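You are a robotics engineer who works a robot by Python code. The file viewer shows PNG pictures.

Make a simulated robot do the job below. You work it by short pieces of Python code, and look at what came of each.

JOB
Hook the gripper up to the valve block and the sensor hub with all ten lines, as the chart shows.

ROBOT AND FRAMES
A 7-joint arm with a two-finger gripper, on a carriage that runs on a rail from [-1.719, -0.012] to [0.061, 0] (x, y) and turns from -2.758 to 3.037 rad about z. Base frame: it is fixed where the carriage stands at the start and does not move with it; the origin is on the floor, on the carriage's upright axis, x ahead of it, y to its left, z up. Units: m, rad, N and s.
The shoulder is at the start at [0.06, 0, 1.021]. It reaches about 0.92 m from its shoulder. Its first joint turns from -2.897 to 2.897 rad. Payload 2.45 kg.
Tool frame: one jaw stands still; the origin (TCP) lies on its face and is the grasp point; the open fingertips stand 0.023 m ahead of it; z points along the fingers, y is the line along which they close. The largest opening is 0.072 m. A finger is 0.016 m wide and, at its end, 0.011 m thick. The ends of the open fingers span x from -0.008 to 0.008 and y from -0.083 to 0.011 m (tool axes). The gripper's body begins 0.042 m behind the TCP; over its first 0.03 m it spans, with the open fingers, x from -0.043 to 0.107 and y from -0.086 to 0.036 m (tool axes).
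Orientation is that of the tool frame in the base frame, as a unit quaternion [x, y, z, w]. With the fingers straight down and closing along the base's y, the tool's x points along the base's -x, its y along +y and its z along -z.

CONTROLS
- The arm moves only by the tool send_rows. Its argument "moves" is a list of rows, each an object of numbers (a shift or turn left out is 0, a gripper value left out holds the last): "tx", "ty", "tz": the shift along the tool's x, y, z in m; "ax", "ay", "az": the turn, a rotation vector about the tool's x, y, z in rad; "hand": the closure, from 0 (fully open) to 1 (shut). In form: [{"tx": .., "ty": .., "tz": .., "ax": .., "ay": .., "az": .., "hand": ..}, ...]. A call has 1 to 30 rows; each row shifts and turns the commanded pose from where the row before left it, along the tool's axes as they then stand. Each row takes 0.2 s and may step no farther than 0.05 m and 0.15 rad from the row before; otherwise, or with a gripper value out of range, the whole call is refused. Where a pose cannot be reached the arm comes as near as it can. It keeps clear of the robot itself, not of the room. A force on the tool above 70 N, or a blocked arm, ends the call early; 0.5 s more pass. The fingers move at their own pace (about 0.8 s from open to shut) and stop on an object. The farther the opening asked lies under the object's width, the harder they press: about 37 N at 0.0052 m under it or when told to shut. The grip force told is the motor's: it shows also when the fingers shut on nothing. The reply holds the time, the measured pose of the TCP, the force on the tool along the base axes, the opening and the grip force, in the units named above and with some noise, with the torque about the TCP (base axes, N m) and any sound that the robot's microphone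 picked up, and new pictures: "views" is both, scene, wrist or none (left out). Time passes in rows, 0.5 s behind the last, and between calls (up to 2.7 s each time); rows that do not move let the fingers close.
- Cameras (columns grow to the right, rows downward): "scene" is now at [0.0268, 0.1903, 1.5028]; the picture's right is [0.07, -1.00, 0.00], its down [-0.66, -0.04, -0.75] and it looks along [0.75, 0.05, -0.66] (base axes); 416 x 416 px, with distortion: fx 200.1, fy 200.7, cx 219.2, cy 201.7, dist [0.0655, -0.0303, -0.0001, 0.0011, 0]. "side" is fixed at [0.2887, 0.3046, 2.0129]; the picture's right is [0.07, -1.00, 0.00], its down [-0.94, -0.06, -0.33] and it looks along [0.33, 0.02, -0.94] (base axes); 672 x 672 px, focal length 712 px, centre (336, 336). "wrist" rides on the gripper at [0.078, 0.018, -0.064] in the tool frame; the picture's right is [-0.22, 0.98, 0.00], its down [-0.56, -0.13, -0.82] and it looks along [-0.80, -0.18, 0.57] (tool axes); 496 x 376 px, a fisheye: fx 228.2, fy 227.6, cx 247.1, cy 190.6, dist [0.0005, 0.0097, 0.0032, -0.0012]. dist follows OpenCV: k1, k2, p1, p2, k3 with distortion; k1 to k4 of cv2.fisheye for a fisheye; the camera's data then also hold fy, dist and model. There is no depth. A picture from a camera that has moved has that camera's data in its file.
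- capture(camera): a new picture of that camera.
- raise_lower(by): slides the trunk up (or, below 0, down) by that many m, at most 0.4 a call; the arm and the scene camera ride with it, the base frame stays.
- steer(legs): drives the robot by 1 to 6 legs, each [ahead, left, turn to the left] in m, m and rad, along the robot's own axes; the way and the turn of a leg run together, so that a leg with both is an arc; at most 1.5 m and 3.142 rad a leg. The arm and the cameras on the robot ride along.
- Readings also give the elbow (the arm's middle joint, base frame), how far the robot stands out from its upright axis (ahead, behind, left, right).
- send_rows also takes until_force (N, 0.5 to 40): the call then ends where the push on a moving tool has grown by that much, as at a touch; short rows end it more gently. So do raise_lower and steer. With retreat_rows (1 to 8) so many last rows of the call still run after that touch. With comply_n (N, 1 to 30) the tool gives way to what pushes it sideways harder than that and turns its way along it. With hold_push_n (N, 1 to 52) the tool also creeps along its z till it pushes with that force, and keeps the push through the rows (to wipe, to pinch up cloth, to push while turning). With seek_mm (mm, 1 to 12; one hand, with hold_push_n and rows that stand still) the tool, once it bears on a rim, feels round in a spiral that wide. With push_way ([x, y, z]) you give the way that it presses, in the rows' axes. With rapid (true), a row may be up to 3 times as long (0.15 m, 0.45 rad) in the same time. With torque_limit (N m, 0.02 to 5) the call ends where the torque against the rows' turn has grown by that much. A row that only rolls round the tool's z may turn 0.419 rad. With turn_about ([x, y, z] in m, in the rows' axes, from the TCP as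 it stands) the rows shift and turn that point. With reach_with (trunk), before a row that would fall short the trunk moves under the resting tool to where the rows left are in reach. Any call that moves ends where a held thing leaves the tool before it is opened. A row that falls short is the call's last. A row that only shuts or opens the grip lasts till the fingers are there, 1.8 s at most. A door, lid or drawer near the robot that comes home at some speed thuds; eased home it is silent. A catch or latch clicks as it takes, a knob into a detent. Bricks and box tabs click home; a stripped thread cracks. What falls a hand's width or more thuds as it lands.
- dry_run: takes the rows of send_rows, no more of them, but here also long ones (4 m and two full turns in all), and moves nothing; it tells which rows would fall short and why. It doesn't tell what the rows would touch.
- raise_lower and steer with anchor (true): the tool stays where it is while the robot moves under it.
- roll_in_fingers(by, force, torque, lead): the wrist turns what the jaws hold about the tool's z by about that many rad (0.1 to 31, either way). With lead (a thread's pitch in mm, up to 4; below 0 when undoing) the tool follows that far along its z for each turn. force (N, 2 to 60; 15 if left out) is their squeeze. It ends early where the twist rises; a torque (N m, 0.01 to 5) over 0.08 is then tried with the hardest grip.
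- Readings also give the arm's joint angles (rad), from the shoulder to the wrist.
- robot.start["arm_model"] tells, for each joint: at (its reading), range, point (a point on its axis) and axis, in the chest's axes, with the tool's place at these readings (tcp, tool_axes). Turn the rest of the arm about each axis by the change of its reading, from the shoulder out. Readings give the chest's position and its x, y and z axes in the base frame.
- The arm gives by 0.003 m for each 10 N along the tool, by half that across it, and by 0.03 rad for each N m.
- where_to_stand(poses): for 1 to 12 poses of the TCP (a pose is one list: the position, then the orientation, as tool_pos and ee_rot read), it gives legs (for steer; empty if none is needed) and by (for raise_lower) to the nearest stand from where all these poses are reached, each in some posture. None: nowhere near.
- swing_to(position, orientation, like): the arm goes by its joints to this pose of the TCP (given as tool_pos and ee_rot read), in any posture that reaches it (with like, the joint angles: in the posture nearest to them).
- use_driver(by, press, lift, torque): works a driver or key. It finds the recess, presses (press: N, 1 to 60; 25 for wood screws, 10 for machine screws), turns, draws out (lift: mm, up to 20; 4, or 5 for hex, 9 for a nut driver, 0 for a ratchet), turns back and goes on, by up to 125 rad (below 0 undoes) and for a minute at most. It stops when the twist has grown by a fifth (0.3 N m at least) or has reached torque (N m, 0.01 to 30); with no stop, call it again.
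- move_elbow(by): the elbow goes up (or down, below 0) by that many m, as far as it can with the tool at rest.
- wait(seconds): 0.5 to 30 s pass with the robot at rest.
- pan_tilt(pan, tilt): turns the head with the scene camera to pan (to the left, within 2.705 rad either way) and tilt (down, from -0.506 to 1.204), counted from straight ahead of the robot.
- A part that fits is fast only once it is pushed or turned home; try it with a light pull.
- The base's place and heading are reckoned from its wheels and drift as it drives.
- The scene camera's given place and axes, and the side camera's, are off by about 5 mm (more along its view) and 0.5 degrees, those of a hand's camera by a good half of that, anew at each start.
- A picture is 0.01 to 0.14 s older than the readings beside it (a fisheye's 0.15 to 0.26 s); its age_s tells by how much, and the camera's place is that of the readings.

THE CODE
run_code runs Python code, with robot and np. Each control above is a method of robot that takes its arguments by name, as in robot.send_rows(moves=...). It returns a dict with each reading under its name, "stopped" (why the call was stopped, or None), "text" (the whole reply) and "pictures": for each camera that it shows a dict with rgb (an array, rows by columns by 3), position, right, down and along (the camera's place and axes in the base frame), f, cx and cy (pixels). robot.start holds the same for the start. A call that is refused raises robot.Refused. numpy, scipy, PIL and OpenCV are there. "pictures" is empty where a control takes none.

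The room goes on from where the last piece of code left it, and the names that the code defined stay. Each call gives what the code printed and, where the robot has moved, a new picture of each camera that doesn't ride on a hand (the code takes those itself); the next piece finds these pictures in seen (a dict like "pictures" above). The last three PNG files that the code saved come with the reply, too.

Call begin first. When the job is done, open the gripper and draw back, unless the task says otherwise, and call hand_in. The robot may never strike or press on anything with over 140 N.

Request:
begin()

```text
The code runs in /workdir/runs/start0.
t: 0.0
tool_pos: [0.3233, -0.1456, 1.2373]
ee_rot: [0.0, 1.0, 0.0, 0.0]
wrist_force: [0.3, 0.0, 0.2]
moment: [0.0, -0.04, 0.01]
opening: 0.072
grip_force: 0.0
joint angles: [0.511, -0.155, 0.005, 1.869, -0.524, 1.714, -1.03]
elbow: [0.0368, 0.0104, 1.4285]
trunk travel left (down, up): [-0.504, 0.086]
robot x, y, heading: [-0.0014, -0.0017, -0.001]
stands out: [0.387, 1.93, 0.229, 0.232]
chest position: [0.0005, -0.0006, 1.0212]
chest axes: [[1.0, 0.0, 0.0], [0.0, 1.0, 0.0], [0.0, 0.0, 1.0]]
head pan, tilt: [0.066, 0.716]
at 0 s; pictures: scene, side
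```

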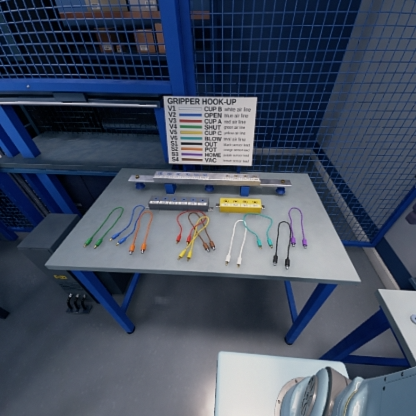

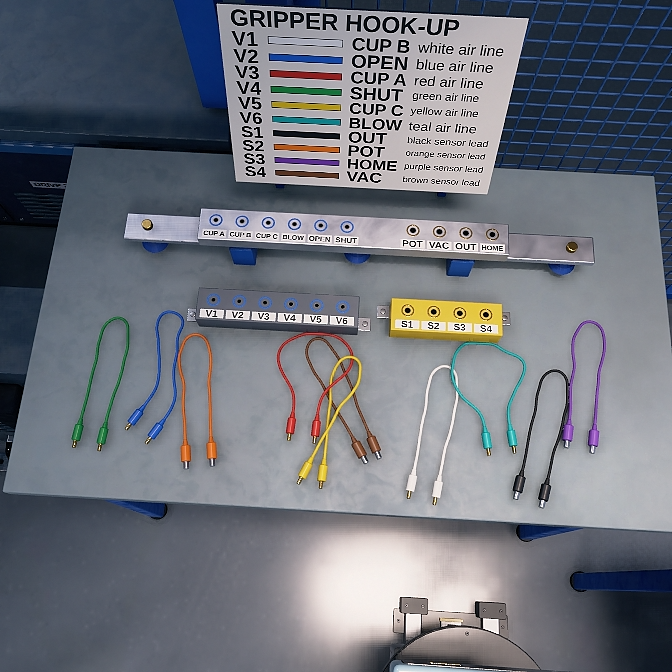

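```python
import numpy as np, cv2
from PIL import Image
print({k:v for k,v in robot.start.items() if k not in ('pictures','text')})
for k,p in robot.start['pictures'].items():
    print(k,{a:b for a,b in p.items() if a!='rgb'})
im=robot.start['pictures']['side']['rgb']
Image.fromarray(im[180:360,110:610]).resize((2000,720),Image.LANCZOS).save('a.png')
Image.fromarray(im[290:530,50:630]).resize((1740,720),Image.LANCZOS).save('b.png')
Image.fromarray(im[0:200,210:540]).resize((1320,800),Image.LANCZOS).save('c.png')
```

```text
{'stopped': None, 't': 0.0, 'tool_pos': [0.3233, -0.1456, 1.2373], 'ee_rot': [0.0, 1.0, 0.0, 0.0], 'wrist_force': [0.3, 0.0, 0.2], 'moment': [0.0, -0.04, 0.01], 'opening': 0.072, 'grip_force': 0.0, 'joint angles': [0.511, -0.155, 0.005, 1.869, -0.524, 1.714, -1.03], 'elbow': [0.0368, 0.0104, 1.4285], 'trunk travel left (down, up)': [-0.504, 0.086], 'robot x, y, heading': [-0.0014, -0.0017, -0.001], 'stands out': [0.387, 1.93, 0.229, 0.232], 'chest position': [0.0005, -0.0006, 1.0212], 'chest axes': [[1.0, 0.0, 0.0], [0.0, 1.0, 0.0], [0.0, 0.0, 1.0]], 'head pan, tilt': [0.066, 0.716], 'arm_model': {'at': [0.51086, -0.15586, 0.00489, 1.86942, -0.5229, 1.71479, -1.02957], 'range': [[-2.86234, 2.86234], [-1.46608, 2.05949], [-2.56563, 2.56563], [0.03491, 2.56563], [-2.86234, 2.86234], [-2.86234, 2.86234], [-3.00197, 3.00197]], 'point': [[0.06, 0.0, -0.1684], [0.06, 0.0, 0.0], [0.0435, 0.0093, 0.1203], [0.0381, 0.0125, 0.4069], [0.1327, -0.0399, 0.43], [0.3235, -0.1457, 0.3987], [0.3235, -0.1457, 0.3287]], 'axis': [[0.0, 0.0, -1.0], [0.489, 0.8723, 0.0], [-0.1354, 0.0759, 0.9879], [0.4848, 0.8746, -0.0008], [0.8657, -0.4799, -0.1423], [0.7427, 0.4457, -0.4998], [0.0004, 0.0002, -1.0]], 'slides': [False, False, False, False, False, False, False], 'tcp': [0.3235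, -0.1456, 0.2171], 'tool_axes': [[-1.0, 0.0007, -0.0004], [0.0007, 1.0, 0.0002], [0.0004, 0.0002, -1.0]]}}
scene {'position': array([0.0268, 0.1903, 1.5028]), 'right': array([ 0.0658, -0.9978,  0.    ]), 'down': array([-0.6553, -0.0432, -0.7542]), 'along': array([ 0.7525,  0.0496, -0.6567]), 'f': 200.1, 'cx': 219.2, 'cy': 201.7, 'fy': 200.7, 'dist': array([ 0.0655, -0.0303, -0.0001,  0.0011,  0.    ]), 'model': 'radial', 'age_s': 0.049}
wrist {'position': array([ 0.2457, -0.128 ,  1.3031]), 'right': array([ 2.170e-01,  9.762e-01, -3.000e-04]), 'down': array([ 0.5589, -0.124 ,  0.82  ]), 'along': array([ 0.8004, -0.178 , -0.5725]), 'f': 228.2, 'cx': 247.1, 'cy': 190.6, 'fy': 227.6, 'dist': array([ 0.0005,  0.0097,  0.0032, -0.0012]), 'model': 'fisheye', 'age_s': 0.195}
side {'position': array([0.2887, 0.3046, 2.0129]), 'right': array([ 0.0664, -0.9978,  0.    ]), 'down': array([-0.9418, -0.0627, -0.3303]), 'along': array([ 0.3295,  0.0219, -0.9439]), 'f': 712.3, 'cx': 336.0, 'cy': 336.0, 'age_s': 0.024}
at 0 s; pictures: a.png, b.png, c.png
```

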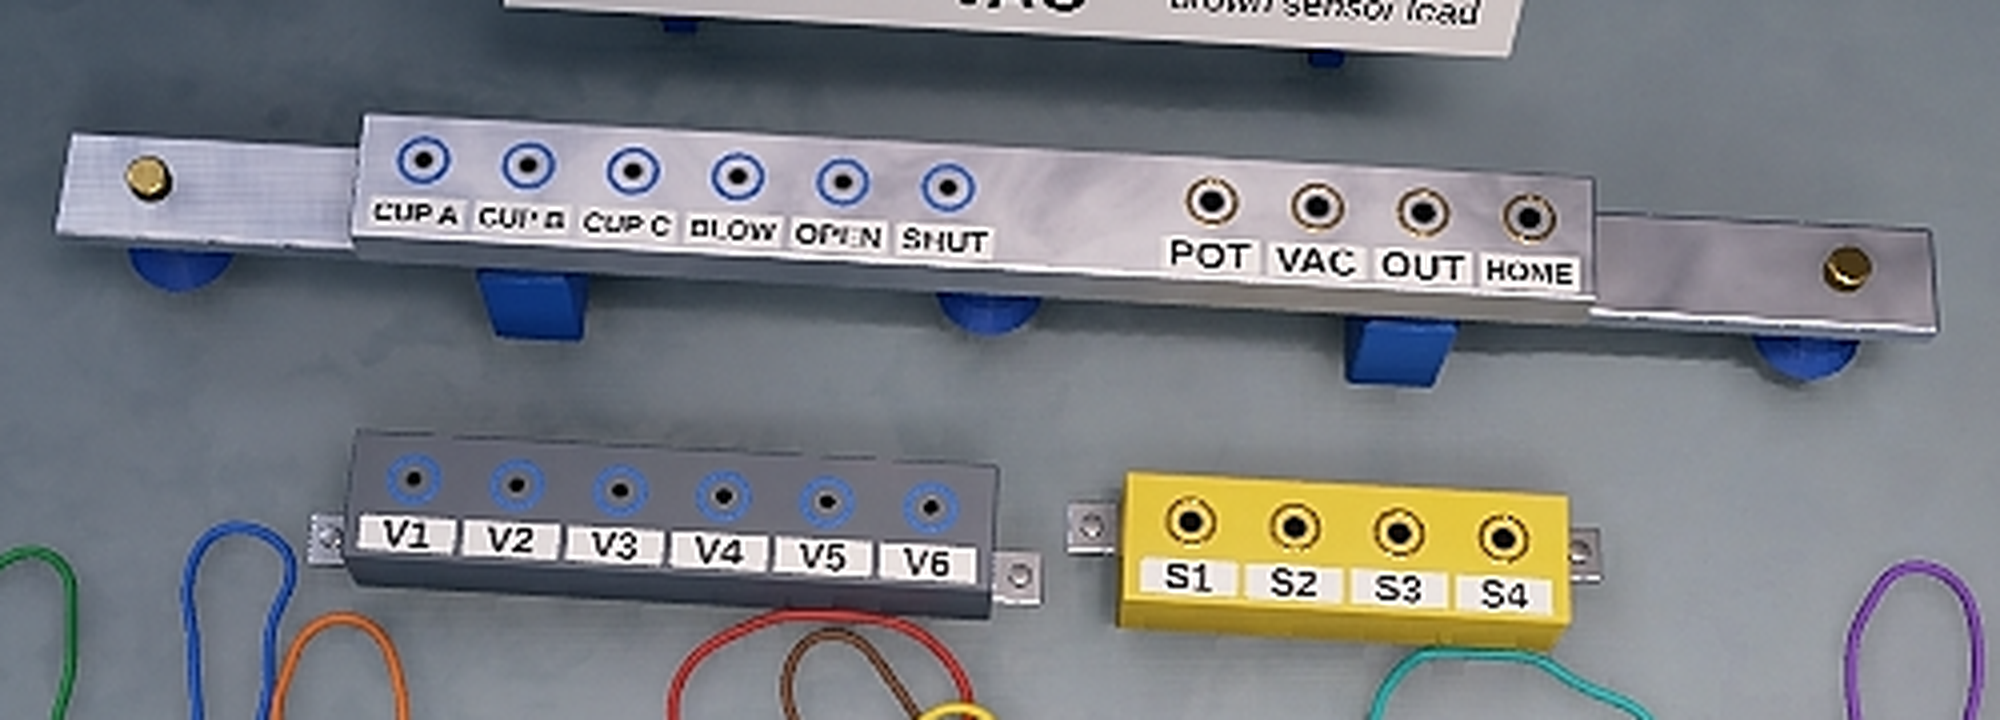

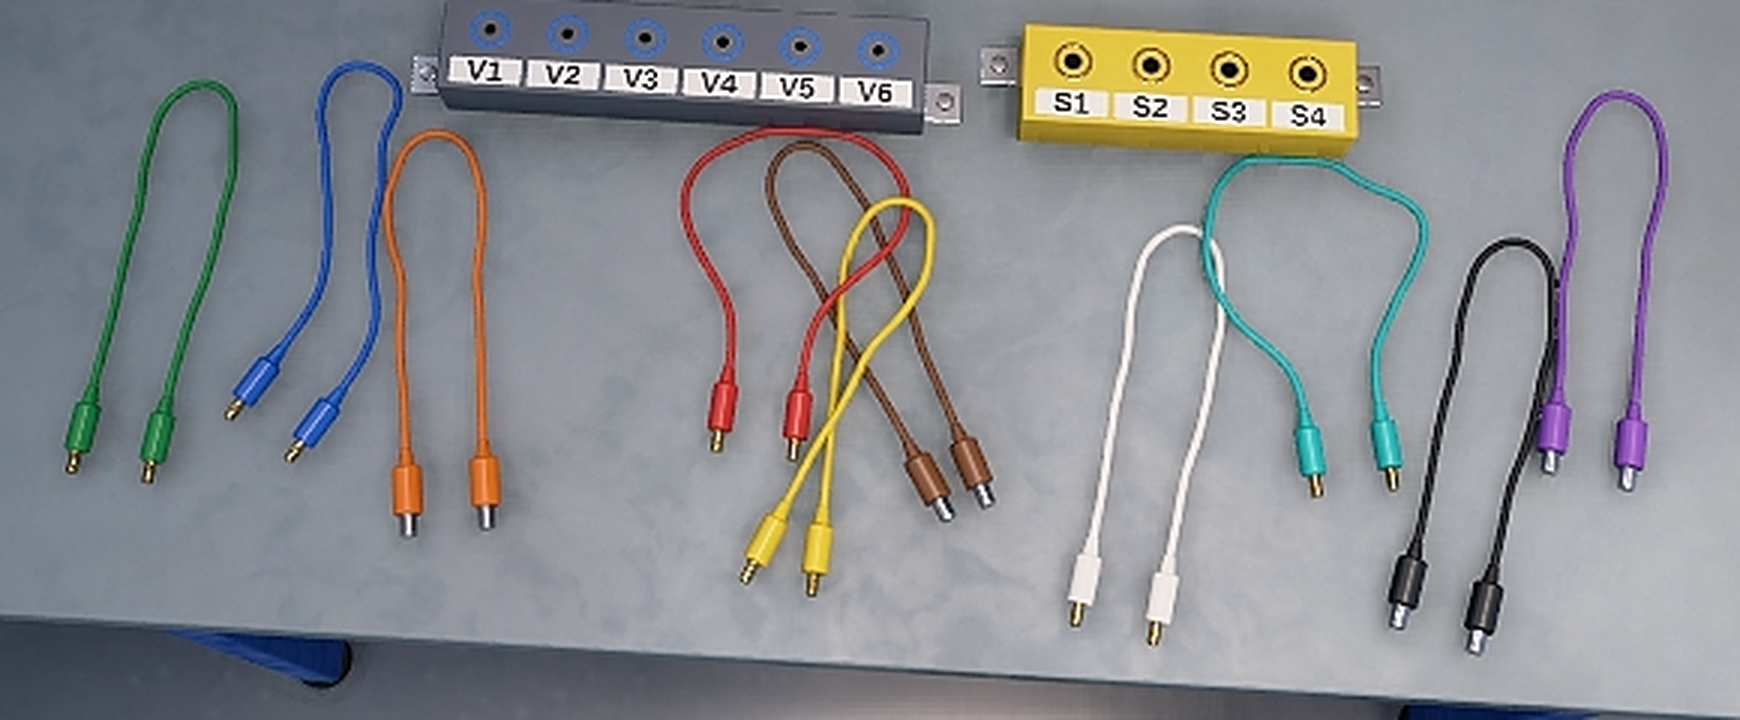

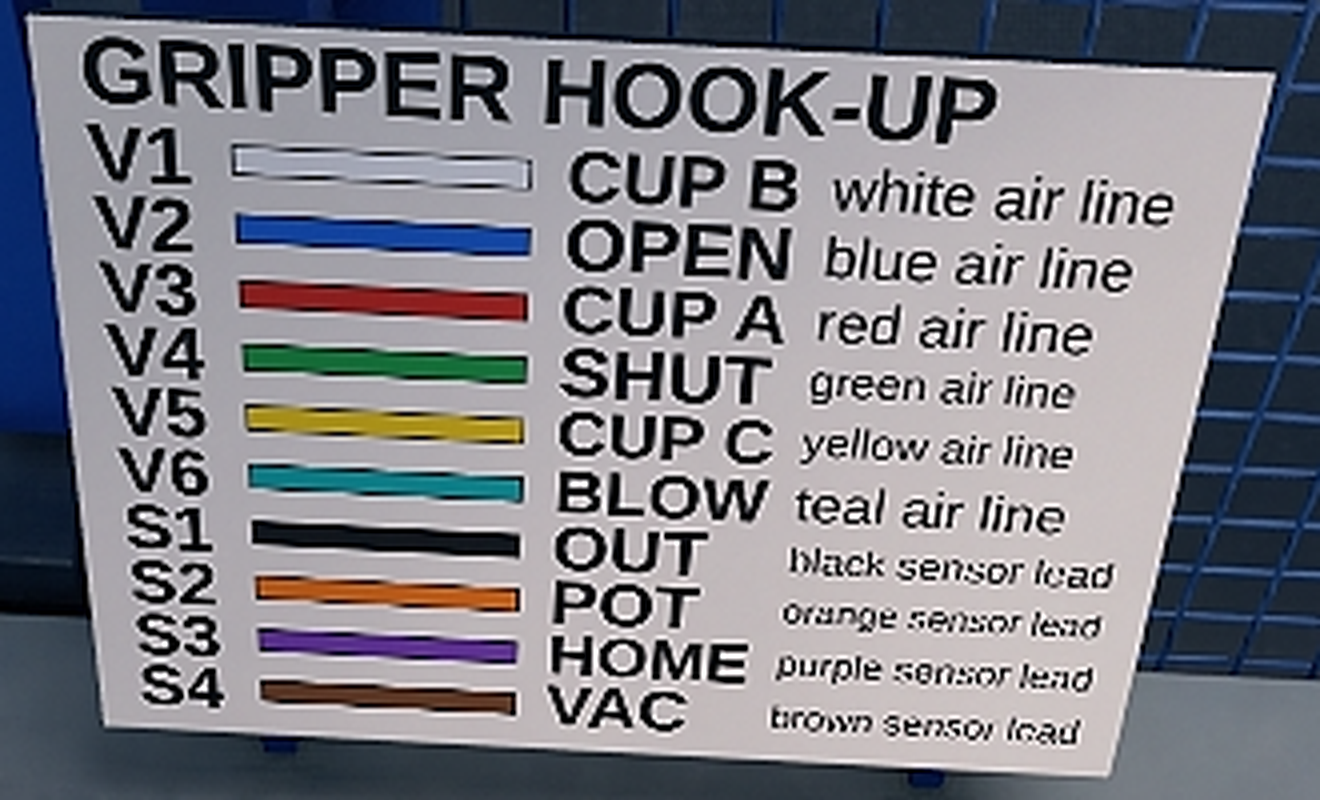

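```python
from scipy.spatial.transform import Rotation as Rot
def ray(p,u,v):
    fx=p['f']; fy=p.get('fy',fx)
    K=np.array([[fx,0,p['cx']],[0,fy,p['cy']],[0,0,1.]])
    m=p.get('model')
    pt=np.array([[[u,v]]],float)
    if m=='fisheye': x,y=cv2.fisheye.undistortPoints(pt,K,np.array(p['dist'],float))[0,0]
    elif m=='radial': x,y=cv2.undistortPoints(pt,K,np.array(p['dist'],float))[0,0]
    else: x,y=(u-p['cx'])/fx,(v-p['cy'])/fy
    d=x*np.array(p['right'])+y*np.array(p['down'])+np.array(p['along'])
    return np.array(p['position'],float),d/np.linalg.norm(d)
def proj(p,X):
    X=np.atleast_2d(X)-np.array(p['position'])
    c=np.stack([X@p['right'],X@p['down'],X@p['along']],1)
    fx=p['f']; fy=p.get('fy',fx); m=p.get('model')
    if m=='fisheye':
        r=np.hypot(c[:,0],c[:,1]); th=np.arctan2(r,c[:,2]); k=p['dist']
        td=th*(1+k[0]*th**2+k[1]*th**4+k[2]*th**6+k[3]*th**8)
        x=c[:,0]/np.maximum(r,1e-12)*td; y=c[:,1]/np.maximum(r,1e-12)*td
    else:
        x=c[:,0]/c[:,2]; y=c[:,1]/c[:,2]
        if m=='radial':
            k1,k2,p1,p2,k3=p['dist']; r2=x*x+y*y; s=1+k1*r2+k2*r2**2+k3*r2**3
            x,y=x*s+2*p1*x*y+p2*(r2+2*x*x), y*s+p1*(r2+2*y*y)+2*p2*x*y
    return np.stack([fx*x+p['cx'],fy*y+p['cy']],1)
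def tri(rays):
    A=np.zeros((3,3));b=np.zeros(3)
    for o,d in rays:
        M=np.eye(3)-np.outer(d,d);A+=M;b+=M@o
    X=np.linalg.solve(A,b)
    return X,[np.linalg.norm((np.eye(3)-np.outer(d,d))@(X-o)) for o,d in rays]
def onz(p,u,v,z):
    o,d=ray(p,u,v); return o+d*(z-o[2])/d[2]
S0=robot.start['pictures']['side'];C0=robot.start['pictures']['scene'];W0=robot.start['pictures']['wrist']
Image.fromarray(C0['rgb'][150:300,40:370]).resize((1980,900),Image.LANCZOS).save('a.png')
Image.fromarray(W0['rgb']).resize((992,752),Image.LANCZOS).save('b.png')
for n,a,b in [('tabFL',(3,491),(46,263)),('tabBL',(73,147),(122,169)),('tabBR',(654,177),(307,174)),('green',(76,435),(89,241)),('V1',(213.5,299.5),(153,200)),('S4',(486,314),(257,202))]:
    print(n,tri([ray(S0,*a),ray(C0,*b)]))
```

```text
tabFL (array([0.39900326, 0.84613972, 0.84716212]), [np.float64(0.00427860080133368), np.float64(0.004278600801333631)])
tabBL (array([1.05279251, 0.8596761 , 0.83679286]), [np.float64(0.004322484575600616), np.float64(0.00432248457560052)])
tabBR (array([ 1.04843531, -0.24688749,  0.85168557]), [np.float64(0.004610551747706833), np.float64(0.004610551747706799)])
green (array([0.49551579, 0.74093599, 0.85704318]), [np.float64(0.005321729394448761), np.float64(0.005321729394448612)])
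V1 (array([0.73485153, 0.54909299, 0.87910995]), [np.float64(0.004340811693562886), np.float64(0.004340811693562821)])
S4 (array([0.73780665, 0.07074125, 0.88885649]), [np.float64(0.009412289220916045), np.float64(0.009412289220916109)])
at 0 s; pictures: a.png, b.png
```

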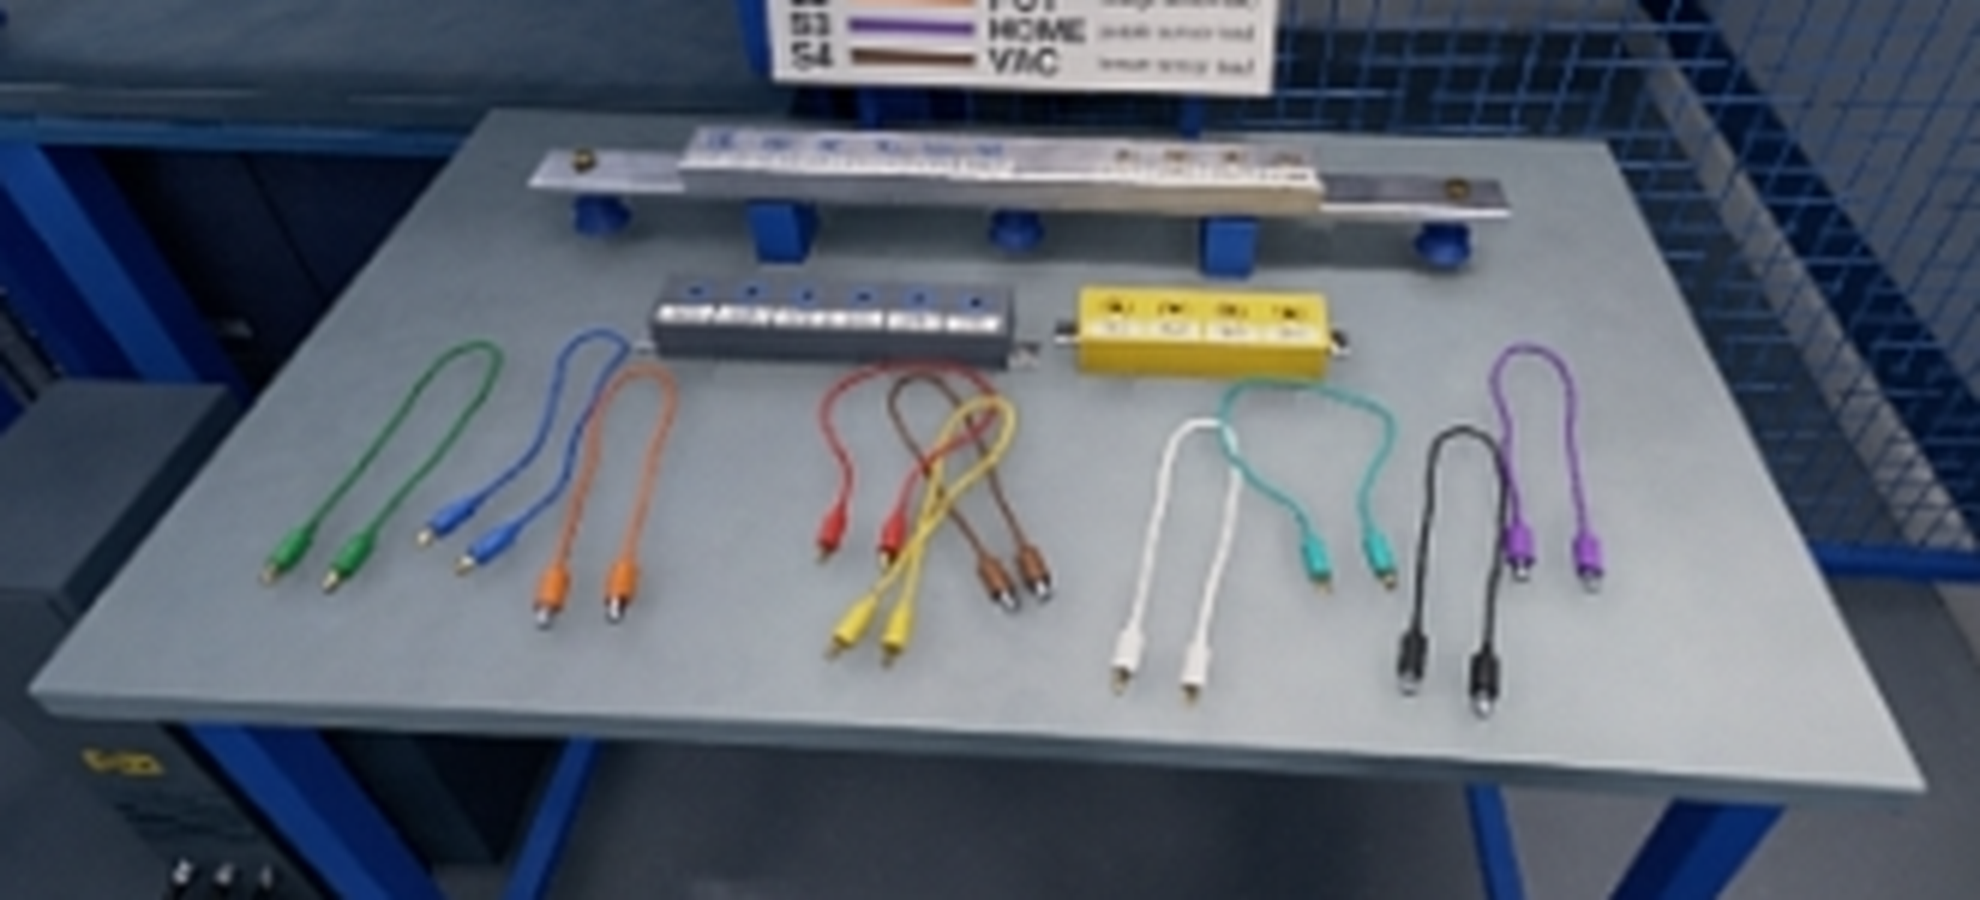

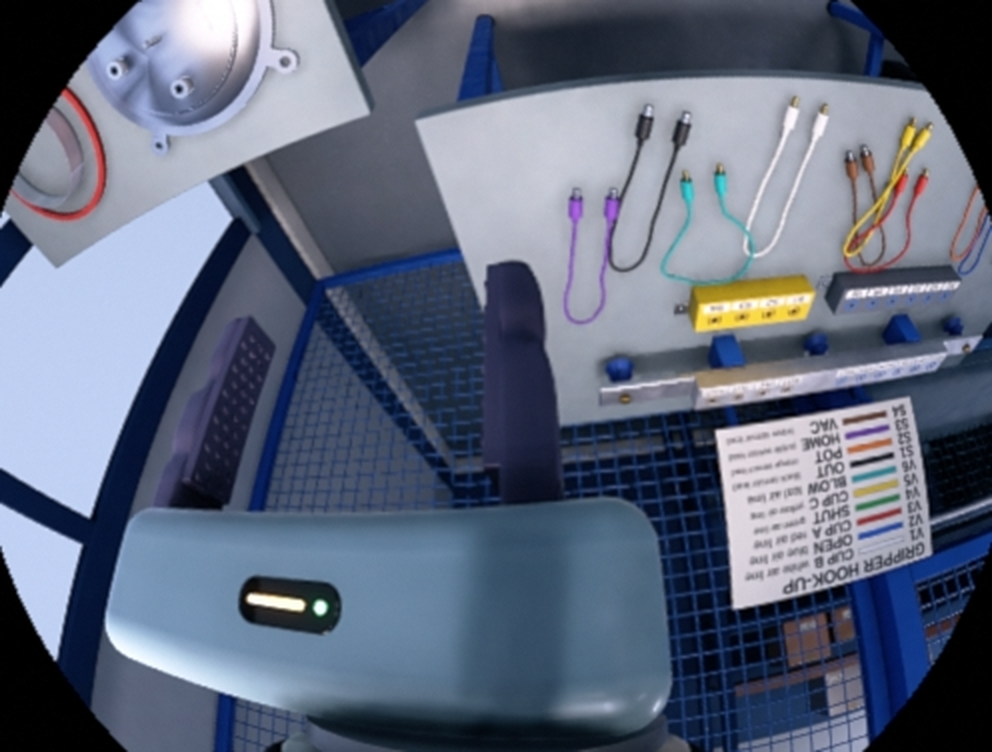

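```python
def sA(x,y): return (110+(x+.5)/4-.5,180+(y+.5)/4-.5)
def cA(x,y): return (40+(x+.5)/6-.5,150+(y+.5)/6-.5)
def wA(x,y): return ((x+.5)/2-.5,(y+.5)/2-.5)
for n,a,b,c in [('V1',(414,479),(696,291),(948,291)),('V6',(931,507),(974,301),(850,305)),('S1',(1190,521),(1115,306),(795,311)),('S4',(1504,538),(1289,313),(714,320)),
  ('brassR',(1850,265),(1459,186),(625,399)),('brassL',(147,174),(583,158),(968,347)),('HOME',(1529,217),(1290,158),(710,398)),('POT',(1212,201),(1126,154),(790,388))]:
    print(n,tri([ray(S0,*sA(*a)),ray(C0,*cA(*b)),ray(W0,*wA(*c))]))
AM=robot.start['arm_model']
P=np.array(AM['point']);AX=np.array(AM['axis']);AX/=np.linalg.norm(AX,axis=1)[:,None];Q0=np.array(AM['at']);RNG=np.array(AM['range'])
TCP0=np.array(AM['tcp']);RT0=np.array(AM['tool_axes']).T
def fk(q,full=False):
    R=np.eye(3);t=np.zeros(3);ps=[];ax=[]
    for i in range(7):
        ps.append(R@P[i]+t);ax.append(R@AX[i])
        Ri=Rot.from_rotvec(AX[i]*(q[i]-Q0[i])).as_matrix()
        t=R@(P[i]-Ri@P[i])+t;R=R@Ri
    if full: return R@TCP0+t,R@RT0,np.array(ps),np.array(ax)
    return R@TCP0+t,R@RT0
print(fk(np.zeros(7),True))
print(robot.where_to_stand(poses=[[0.495,0.74,0.87,0,1,0,0]])['text'])
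```

```text
V1 (array([0.72699886, 0.54033295, 0.89551076]), [np.float64(0.0036834508414528137), np.float64(0.004818384741008676), np.float64(0.005688901196222281)])
V6 (array([0.73546577, 0.32056636, 0.89181327]), [np.float64(0.0032338425931998063), np.float64(0.002111412683300651), np.float64(0.0016429387188631548)])
S1 (array([0.73299007, 0.21128234, 0.89571473]), [np.float64(0.002873710604998343), np.float64(0.0034734419946506855), np.float64(0.0008191122522588502)])
S4 (array([0.73424731, 0.07838791, 0.89487194]), [np.float64(0.003748716454309675), np.float64(0.004323521187259761), np.float64(0.0007429120084527537)])
brassR (array([ 0.84948435, -0.05870033,  0.93636205]), [np.float64(0.0042008499517267855), np.float64(0.005600712917643514), np.float64(0.0019379607954976322)])
brassL (array([0.8452112 , 0.66206644, 0.93494802]), [np.float64(0.0021461444019471405), np.float64(0.003565713329824333), np.float64(0.0023971582915910494)])
HOME (array([0.85630955, 0.07748509, 0.951421  ]), [np.float64(0.005057502301898944), np.float64(0.0061079275616258005), np.float64(0.0021433579149976643)])
POT (array([0.84809834, 0.21162442, 0.95870653]), [np.float64(0.004095514763528096), np.float64(0.006468621539889758), np.float64(0.0038669461940208975)])
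(array([6.00197710e-02, 7.21882352e-05, 9.11642150e-01]), array([[ 1.00000032e+00,  7.86218298e-05,  4.99563427e-05],
       [-7.87082739e-05,  1.00000025e+00,  1.29553177e-04],
       [-4.98061573e-05, -1.29277126e-04,  1.00000009e+00]]), array([[ 6.00000000e-02,  0.00000000e+00, -1.68400000e-01],
       [ 6.00000000e-02,  0.00000000e+00, -2.77555756e-17],
       [ 5.99633457e-02,  4.38921298e-05,  1.21781882e-01],
       [ 9.82534011e-02,  4.55352155e-06,  4.05881917e-01],
       [ 6.00016980e-02,  2.82237647e-05,  5.09638057e-01],
       [ 5.99635966e-02,  2.22883565e-06,  7.30042159e-01],
       [ 5.99694954e-02, -1.99151153e-05,  8.00042155e-01]]), array([[ 0.00000000e+00,  0.00000000e+00, -1.00000000e+00],
       [ 7.50386930e-05,  9.99999997e-01,  0.00000000e+00],
       [ 1.06705714e-05, -3.03069668e-06,  1.00000000e+00],
       [ 1.10480571e-04,  9.99999993e-01, -4.70705519e-05],
       [ 1.99422456e-05,  1.31730608e-04,  9.99999991e-01],
       [ 8.63449414e-05,  8.65990167e-01,  5.00061019e-01],
       [ 4.99563377e-05,  1.29553164e-04,  9.99999990e-01]]))
legs: None
by: None
at 0 s; pictures: scene, side
```

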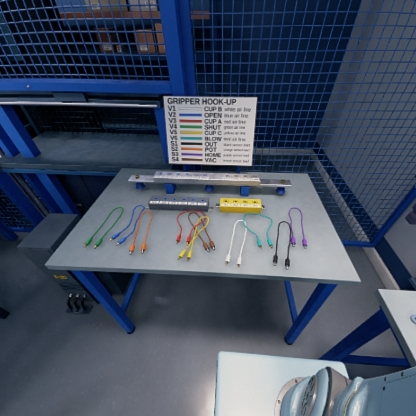

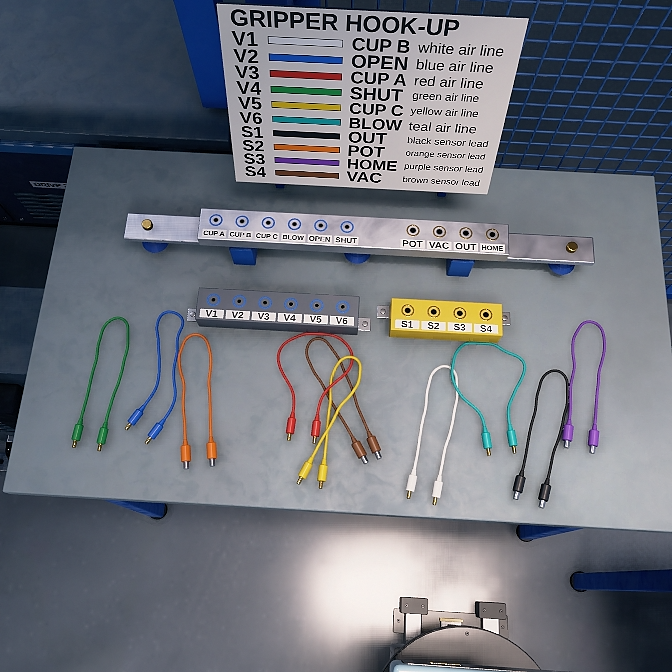

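```python
r=robot.pan_tilt(pan=-0.85,tilt=0.5)
print(r['text'])
p=r['pictures']['scene']
Image.fromarray(p['rgb']).resize((1248,1248),Image.LANCZOS).save('a.png')
print([a for a in dir(robot) if not a.startswith('_')])
```

```text
t: 1.6
tool_pos: [0.3233, -0.1456, 1.2373]
ee_rot: [0.0, 1.0, 0.0, 0.0]
wrist_force: [-0.3, -0.6, -0.5]
moment: [0.01, -0.03, 0.02]
opening: 0.072
grip_force: 0.0
joint angles: [0.511, -0.155, 0.005, 1.869, -0.524, 1.716, -1.03]
elbow: [0.0368, 0.0104, 1.4285]
trunk travel left (down, up): [-0.504, 0.086]
robot x, y, heading: [-0.0014, -0.0017, -0.001]
stands out: [0.387, 1.93, 0.218, 0.232]
chest position: [0.0005, -0.0006, 1.0212]
chest axes: [[1.0, 0.0, 0.0], [0.0, 1.0, 0.0], [0.0, 0.0, 1.0]]
head pan, tilt: [-0.85, 0.497]
['Refused', 'start']
at 2 s; pictures: scene, side, a.png
```

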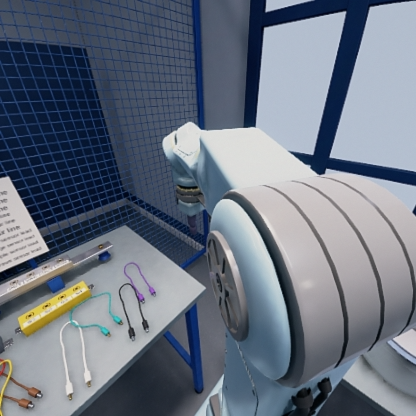

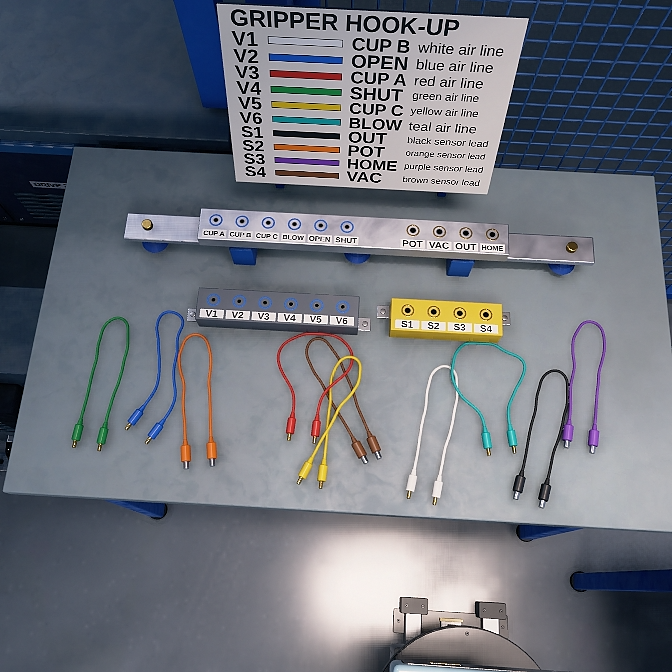

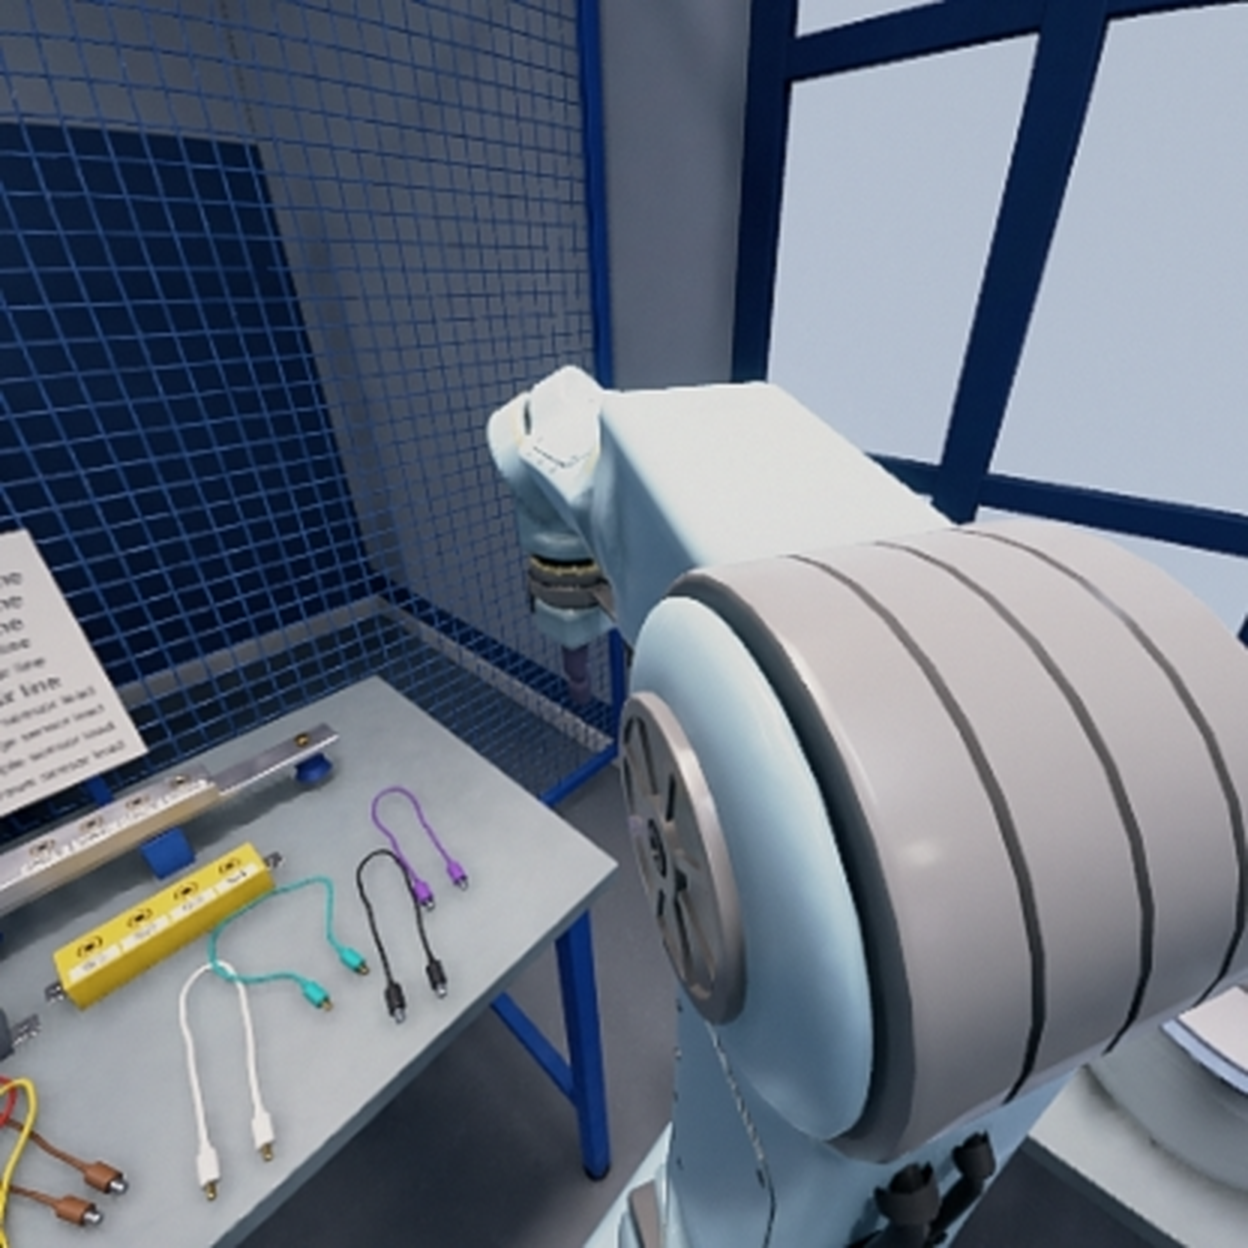

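```python
r=robot.pan_tilt(pan=0.0,tilt=0.7)
r=robot.steer(legs=[[0.062,0,0],[0,0,0.68]])
print(r['text'])
```

```text
t: 6.1
tool_pos: [0.4007, 0.0935, 1.2391]
ee_rot: [-0.336, 0.942, 0.0, 0.0]
wrist_force: [0.1, -0.2, 0.0]
moment: [0.0, -0.01, -0.01]
opening: 0.072
grip_force: 0.0
joint angles: [0.511, -0.155, 0.005, 1.869, -0.524, 1.716, -1.03]
elbow: [0.0799, 0.0355, 1.4277]
trunk travel left (down, up): [-0.504, 0.086]
robot x, y, heading: [0.0604, 0.0026, 0.686]
stands out: [0.387, 1.622, 1.344, 0.232]
chest position: [0.058, -0.0002, 1.0214]
chest axes: [[0.7733, 0.634, 0.0], [-0.634, 0.7733, 0.0], [0.0, 0.0, 1.0]]
head pan, tilt: [0.0, 0.7]
at 6 s; pictures: scene, side
```

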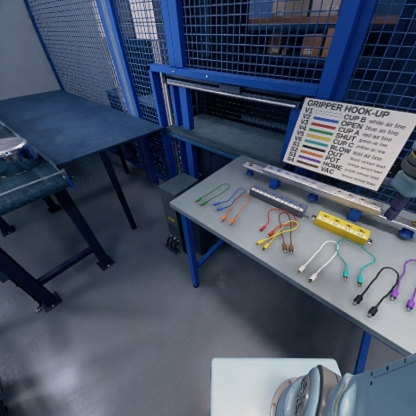

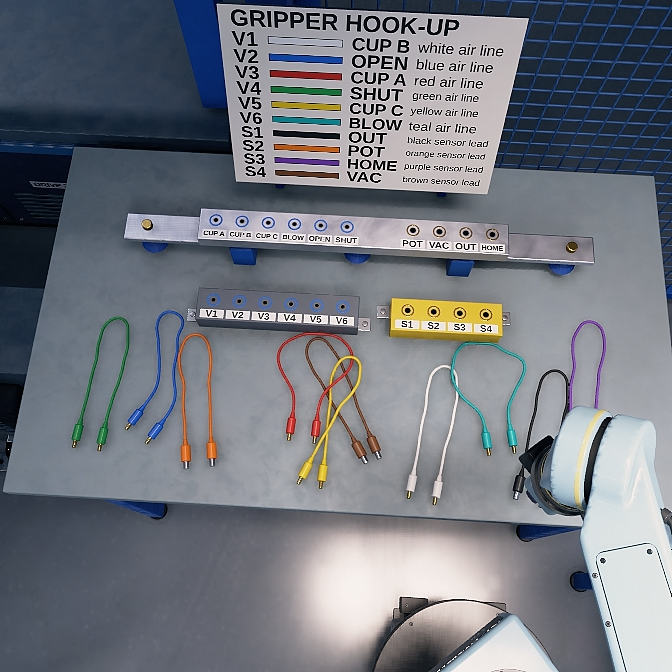

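```python
from scipy.optimize import least_squares
ST={'r':r}
D=np.deg2rad
def upd(r):
    ST['r']=r; return r
def cur():
    r=ST['r']; return np.array(r['tool_pos'],float),Rot.from_quat(r['ee_rot']).as_matrix()
def qnow(): return np.array(ST['r']['joint angles'])
def chest(dz=0):
    r=ST['r']; return np.array(r['chest position'])+[0,0,dz],np.array(r['chest axes']).T
def Rye(yaw,e):
    y,e=D(yaw),D(e)
    z=np.array([np.cos(y)*np.cos(e),np.sin(y)*np.cos(e),-np.sin(e)]);x=np.array([np.cos(y)*np.sin(e),np.sin(y)*np.sin(e),np.cos(e)])
    return np.stack([x,np.cross(z,x),z],1)
def FK(q,dz=0,full=False):
    c,Rc=chest(dz); o=fk(q,True)
    if full: return c+Rc@o[0],Rc@o[1],c+o[2]@Rc.T,o[3]@Rc.T
    return c+Rc@o[0],Rc@o[1]
def IK(p,R,q0,dz=0,w=None,qref=None):
    q0=np.clip(np.array(q0,float),RNG[:,0]+1e-3,RNG[:,1]-1e-3); qref=q0.copy() if qref is None else np.array(qref)
    w=np.array([1,1,3,1,.5,.5,.5])*1e-3 if w is None else w
    def f(q):
        pp,RR=FK(q,dz); return np.r_[(pp-p)*5,Rot.from_matrix(RR@R.T).as_rotvec(),w*(q-qref)]
    s=least_squares(f,q0,bounds=(RNG[:,0],RNG[:,1]))
    return s.x,np.linalg.norm(s.fun[:3])/5,np.linalg.norm(s.fun[3:6])
np.set_printoptions(precision=4,suppress=True,linewidth=160)
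print(FK(qnow()),cur())
def show(n,p,R,dz=0):
    for seed in ([0,.9,0,1.2,-.9,1.2,2.0],[0,.9,0,1.2,.9,-1.2,-2.0],[0,.9,0,1.2,2,.6,-.6],[0,.9,0,1.2,-2,-.6,.6]):
        q,ep,er=IK(np.array(p),R,seed,dz)
        if ep<.002 and er<.01: print(n,dz,q.round(2))
        else: print(n,dz,'fail',round(ep,4),round(er,3))
show('pick white',[.45,.17,.86],Rye(0,110))
show('pick orange',[.47,.55,.86],Rye(0,110))
show('cupA',[.84,.53,.975],Rye(34,20))
show('home',[.84,.08,.975],Rye(0,20))
show('V1',[.72,.54,.915],Rye(0,20))
show('S4',[.72,.08,.915],Rye(0,20))
show('S4',[.72,.08,.915],Rye(0,20),-.3)
```

```text
(array([0.4006, 0.0922, 1.2384]), array([[-0.7738, -0.6334, -0.001 ],
       [-0.6334,  0.7738, -0.0004],
       [ 0.0011,  0.0003, -1.    ]])) (array([0.4007, 0.0935, 1.2391]), array([[-0.7743, -0.6329,  0.    ],
       [-0.6329,  0.7743,  0.    ],
       [-0.    ,  0.    , -1.    ]]))
pick white 0 [ 0.29  0.66 -0.11  2.12  0.04  0.83  3.  ]
pick white 0 [ 0.53  0.66  0.2   2.12 -0.23  0.81 -3.  ]
pick white 0 [ 0.92  0.8   0.73  2.12  2.86 -0.92  1.1 ]
pick white 0 [ 0.34  0.66 -0.04  2.12 -2.73 -0.82  0.35]
pick orange 0 [-0.52  1.21 -0.8   1.08  0.42  1.77  3.  ]
pick orange 0 [-0.18  1.08  0.01  1.08 -0.14  1.45 -2.81]
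pick orange 0 [ 0.23  1.33  1.11  1.08  2.86 -1.64  1.82]
pick orange 0 [-0.19  1.08 -0.    1.08 -2.44 -1.45  1.16]
cupA 0 [ 0.1   1.25  0.01  0.68  0.13 -0.01  3.  ]
cupA 0 [ 0.1   1.25  0.01  0.68 -0.15 -0.01 -3.  ]
cupA 0 [0.1  1.25 0.01 0.68 2.86 0.01 0.27]
cupA 0 [ 0.1   1.25  0.02  0.68 -2.86  0.01 -0.3 ]
home 0 [ 0.73  0.86  0.18  1.6   0.4  -0.64  3.  ]
home 0 [ 0.57  0.85 -0.07  1.6   0.26 -0.61 -3.  ]
home 0 [ 0.32  0.9  -0.46  1.6   2.86  0.61  0.3 ]
home 0 fail 0.0007 0.011
V1 0 [-0.16  1.18  0.01  1.04  1.66 -0.93  2.39]
V1 0 [-0.2   1.18 -0.09  1.04 -1.88  0.87 -1.22]
V1 0 [-0.17  1.18 -0.03  1.04  1.68 -0.91  2.39]
V1 0 [-0.17  1.18 -0.03  1.04 -1.94  0.9  -1.23]
S4 0 [ 0.97  0.87  0.5   2.05  0.53 -1.16  3.  ]
S4 0 [ 0.54  0.8  -0.06  2.05  0.39 -1.09 -2.83]
S4 0 [ 0.27  0.85 -0.42  2.05  2.86  1.07  0.04]
S4 0 fail 0.0122 0.178
S4 -0.3 [ 0.53  0.27 -0.07  1.81  0.48 -0.2   2.82]
S4 -0.3 [ 0.3   0.29 -0.36  1.81  0.06 -0.18 -3.  ]
S4 -0.3 [ 0.19  0.3  -0.5   1.81  2.86  0.19  0.32]
S4 -0.3 [ 0.54  0.27 -0.07  1.81 -2.76  0.2  -0.43]
at 6 s; pictures: none, as the robot has not moved
```

```python
def quat(R): return Rot.from_matrix(R).as_quat().tolist()
def swing(p,R,like=None):
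    kw=dict(position=[float(a) for a in p],orientation=quat(R))
    if like is not None: kw['like']=[float(a) for a in like]
    r=upd(robot.swing_to(**kw)); 
    if r['stopped']: print('STOP',r['stopped'])
    return r
def cap(c):
    r=robot.capture(camera=c); p=r['pictures'][c]
    if 'tool_pos' in r: upd(r)
    return p
def st():
    r=ST['r']; print('pos',r['tool_pos'],'q',r['joint angles'],'F',r['wrist_force'],'open',r['opening'],r['grip_force'],'chest',r['chest position'][2],r['stopped'])
def crop(p,X,half,scale):
    u,v=proj(p,X)[0]; 
    M=np.array([[scale,0,-scale*(u-half)],[0,scale,-scale*(v-half)]],float)
    return cv2.warpAffine(p['rgb'],M,(int(2*half*scale),)*2,flags=cv2.INTER_CUBIC),(lambda Y:(proj(p,Y)-[u-half,v-half])*scale)
def grid(p,ax1,ax2,r1,r2,off=np.zeros(3),res=0.00025,pose=None):
    # rectified view on a tool plane
    t,R=cur() if pose is None else pose
    a=np.arange(r1[0],r1[1],res);b=np.arange(r2[0],r2[1],res)
    A,B=np.meshgrid(a,b); L=np.zeros(A.shape+(3,))+off;L[...,ax1]+=A;L[...,ax2]+=B
    uv=proj(p,(L.reshape(-1,3)@R.T+t)).reshape(A.shape+(2,)).astype(np.float32)
    im=cv2.remap(p['rgb'],uv[...,0],uv[...,1],cv2.INTER_CUBIC)
    for k in np.arange(np.ceil(r1[0]/.02),r1[1]/.02):
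        x=int((k*.02-r1[0])/res); im[::6,min(x,im.shape[1]-1)]=(255,0,0) if k==0 else (255,255,0); cv2.putText(im,str(int(k*20)),(x+2,12),0,.4,(255,255,0))
    for k in np.arange(np.ceil(r2[0]/.02),r2[1]/.02):
        y=int((k*.02-r2[0])/res); im[min(y,im.shape[0]-1),::6]=(255,0,0) if k==0 else (255,255,0); cv2.putText(im,str(int(k*20)),(2,y-2),0,.4,(255,255,0))
    return im
def save(im,n): Image.fromarray(im).save(n)
robot.pan_tilt(pan=-0.35,tilt=0.3)
pt=np.array([.52,.36,1.45]); d=pt-S0['position']; d/=np.linalg.norm(d)
z=np.array([.6,.8,0]); z-=d*(z@d); z/=np.linalg.norm(z)
R1=np.stack([np.cross(d,z),d,z],1)
print(IK(pt,R1,qnow()))
swing(pt,R1); st()
p=cap('side'); save(grid(p,2,0,(-.26,.05),(-.09,.13)),'a.png')
```

```text
(array([ 0.2265,  0.0098,  0.0371,  1.7688, -0.5837, -0.8285, -0.8069]), np.float64(6.141035795102203e-08), np.float64(1.0407563311490483e-06))
pos [0.5189, 0.3604, 1.4495] q [0.25, 0.009, 0.061, 1.768, -0.588, -0.817, -0.81] F [0.0, 0.0, -0.2] open 0.072 0.0 chest 1.0214 None
at 12 s; pictures: scene, side, a.png
```

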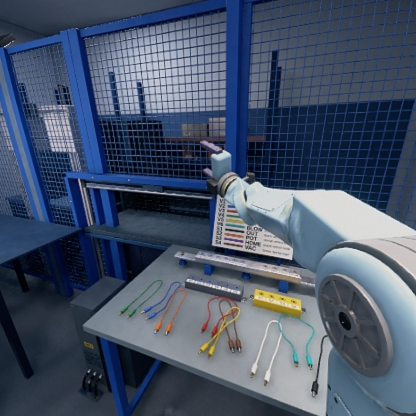

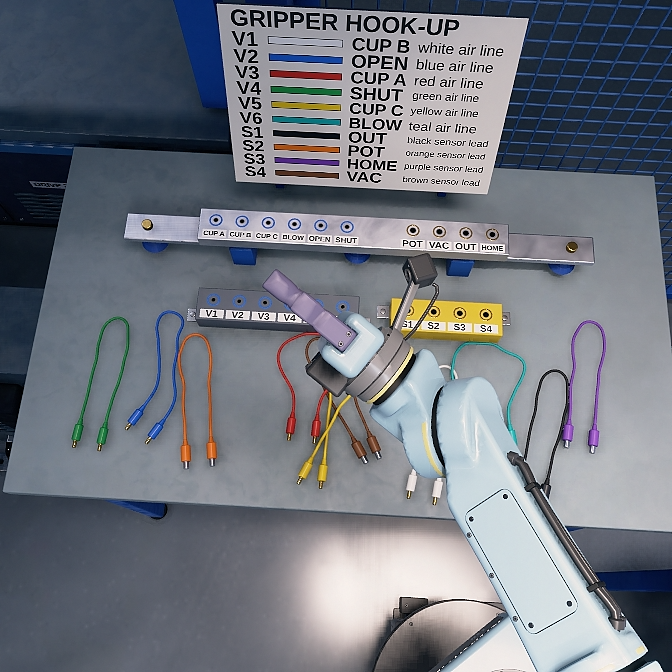

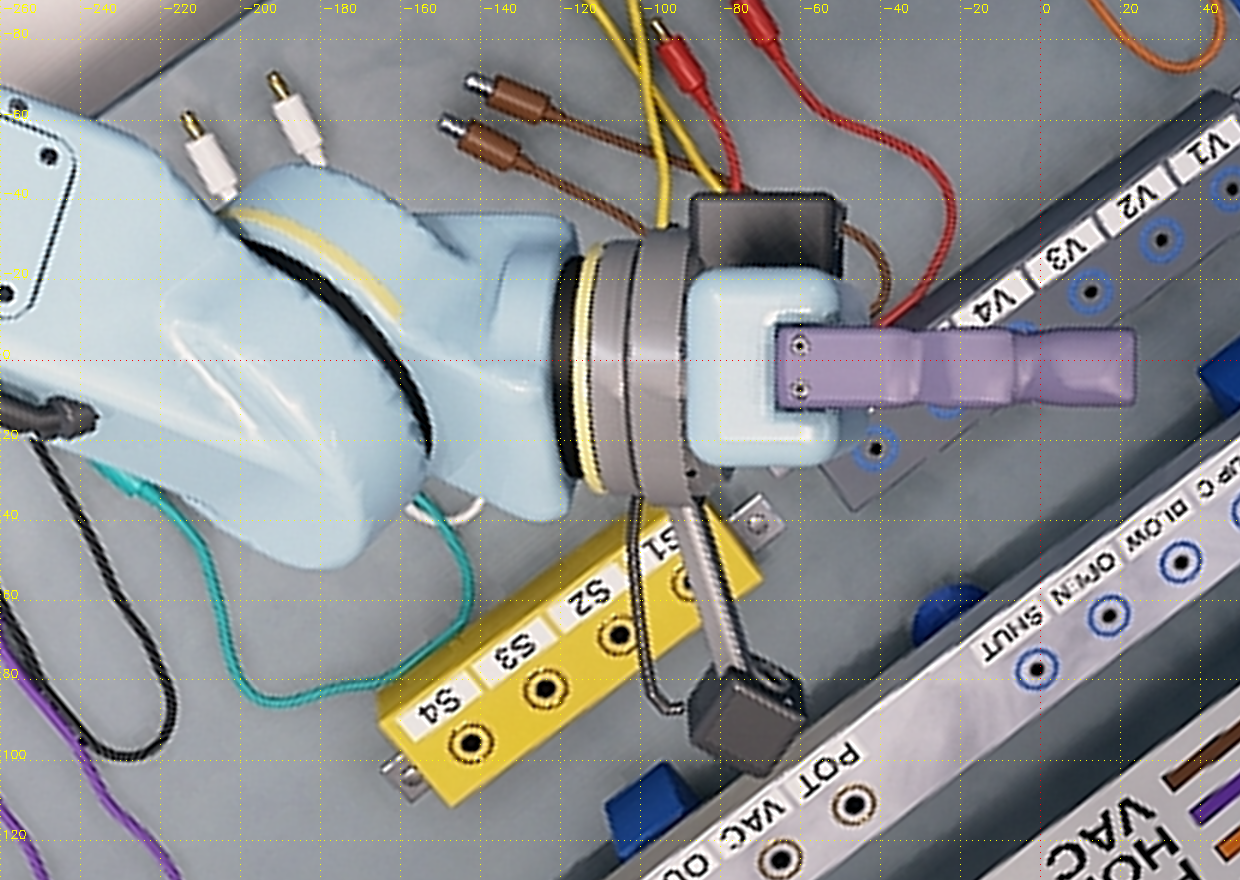

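```python
def rows_to(p,R,p0=None,R0=None,step=0.03,astep=0.1,hand=None):
    if p0 is None: p0,R0=cur()
    p=np.array(p,float); rv=Rot.from_matrix(R0.T@R).as_rotvec()
    n=max(1,int(np.ceil(max(np.linalg.norm(p-p0)/step,np.linalg.norm(rv)/astep))))
    out=[];Rk=R0.copy()
    for i in range(n):
        t=Rk.T@((p-p0)/n); a=rv/n
        row=dict(tx=float(t[0]),ty=float(t[1]),tz=float(t[2]),ax=float(a[0]),ay=float(a[1]),az=float(a[2]))
        if hand is not None: row['hand']=float(hand)
        out.append(row); Rk=Rk@Rot.from_rotvec(a).as_matrix()
    return out
def send(rows,**kw):
    for i in range(0,len(rows),30):
        r=upd(robot.send_rows(moves=rows[i:i+30],**kw))
        if r['stopped']: print('STOP',r['stopped']); break
    return r
def go(p,R=None,step=0.03,astep=0.1,hand=None,**kw):
    if R is None: R=cur()[1]
    return send(rows_to(p,R,step=step,astep=astep,hand=hand),**kw)
R2=R1@Rot.from_rotvec([0,0,-np.pi/2]).as_matrix()
r=go(pt,R2); print(r['text'])
p=cap('side'); save(grid(p,2,1,(-.2,.05),(-.11,.07)),'a.png')
r=send([{'hand':1-0.016/0.072}]); print(r['text'])
p=cap('side'); save(grid(p,2,1,(-.2,.05),(-.11,.07)),'b.png')
w=cap('wrist'); save(cv2.resize(w['rgb'],None,fx=2.5,fy=2.5,interpolation=cv2.INTER_CUBIC),'c.png')
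```

```text
t: 16.1
tool_pos: [0.5213, 0.3587, 1.4509]
ee_rot: [0.473, 0.357, 0.751, -0.291]
wrist_force: [0.5, 0.9, 0.3]
moment: [-0.01, 0.02, 0.0]
opening: 0.072
grip_force: 0.1
joint angles: [0.23, 0.012, 0.035, 1.766, -0.581, -0.843, -2.368]
elbow: [0.1429, 0.0591, 1.425]
joints allow a turn about the tool's z of: [5.236, -0.524]
trunk travel left (down, up): [-0.504, 0.086]
robot x, y, heading: [0.0604, 0.0026, 0.688]
stands out: [0.612, 1.621, 1.345, 0.228]
chest position: [0.058, -0.0002, 1.0214]
chest axes: [[0.7732, 0.6342, 0.0], [-0.6342, 0.7732, 0.0], [0.0, 0.0, 1.0]]
head pan, tilt: [-0.351, 0.302]
t: 16.9
tool_pos: [0.5212, 0.3586, 1.4509]
ee_rot: [0.474, 0.357, 0.751, -0.29]
wrist_force: [-0.3, 0.5, 0.8]
mean force: [-0.11, -0.19, 0.2]
moment: [0.0, 0.0, 0.0]
opening: 0.0158
grip_force: 0.2
joint angles: [0.23, 0.012, 0.035, 1.766, -0.581, -0.843, -2.37]
elbow: [0.1429, 0.0591, 1.425]
joints allow a turn about the tool's z of: [5.236, -0.524]
trunk travel left (down, up): [-0.504, 0.086]
robot x, y, heading: [0.0604, 0.0026, 0.688]
stands out: [0.612, 1.621, 1.345, 0.228]
chest position: [0.058, -0.0002, 1.0214]
chest axes: [[0.7732, 0.6342, 0.0], [-0.6342, 0.7732, 0.0], [0.0, 0.0, 1.0]]
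head pan, tilt: [-0.351, 0.302]
at 17 s; pictures: scene, side, a.png, b.png, c.png
```

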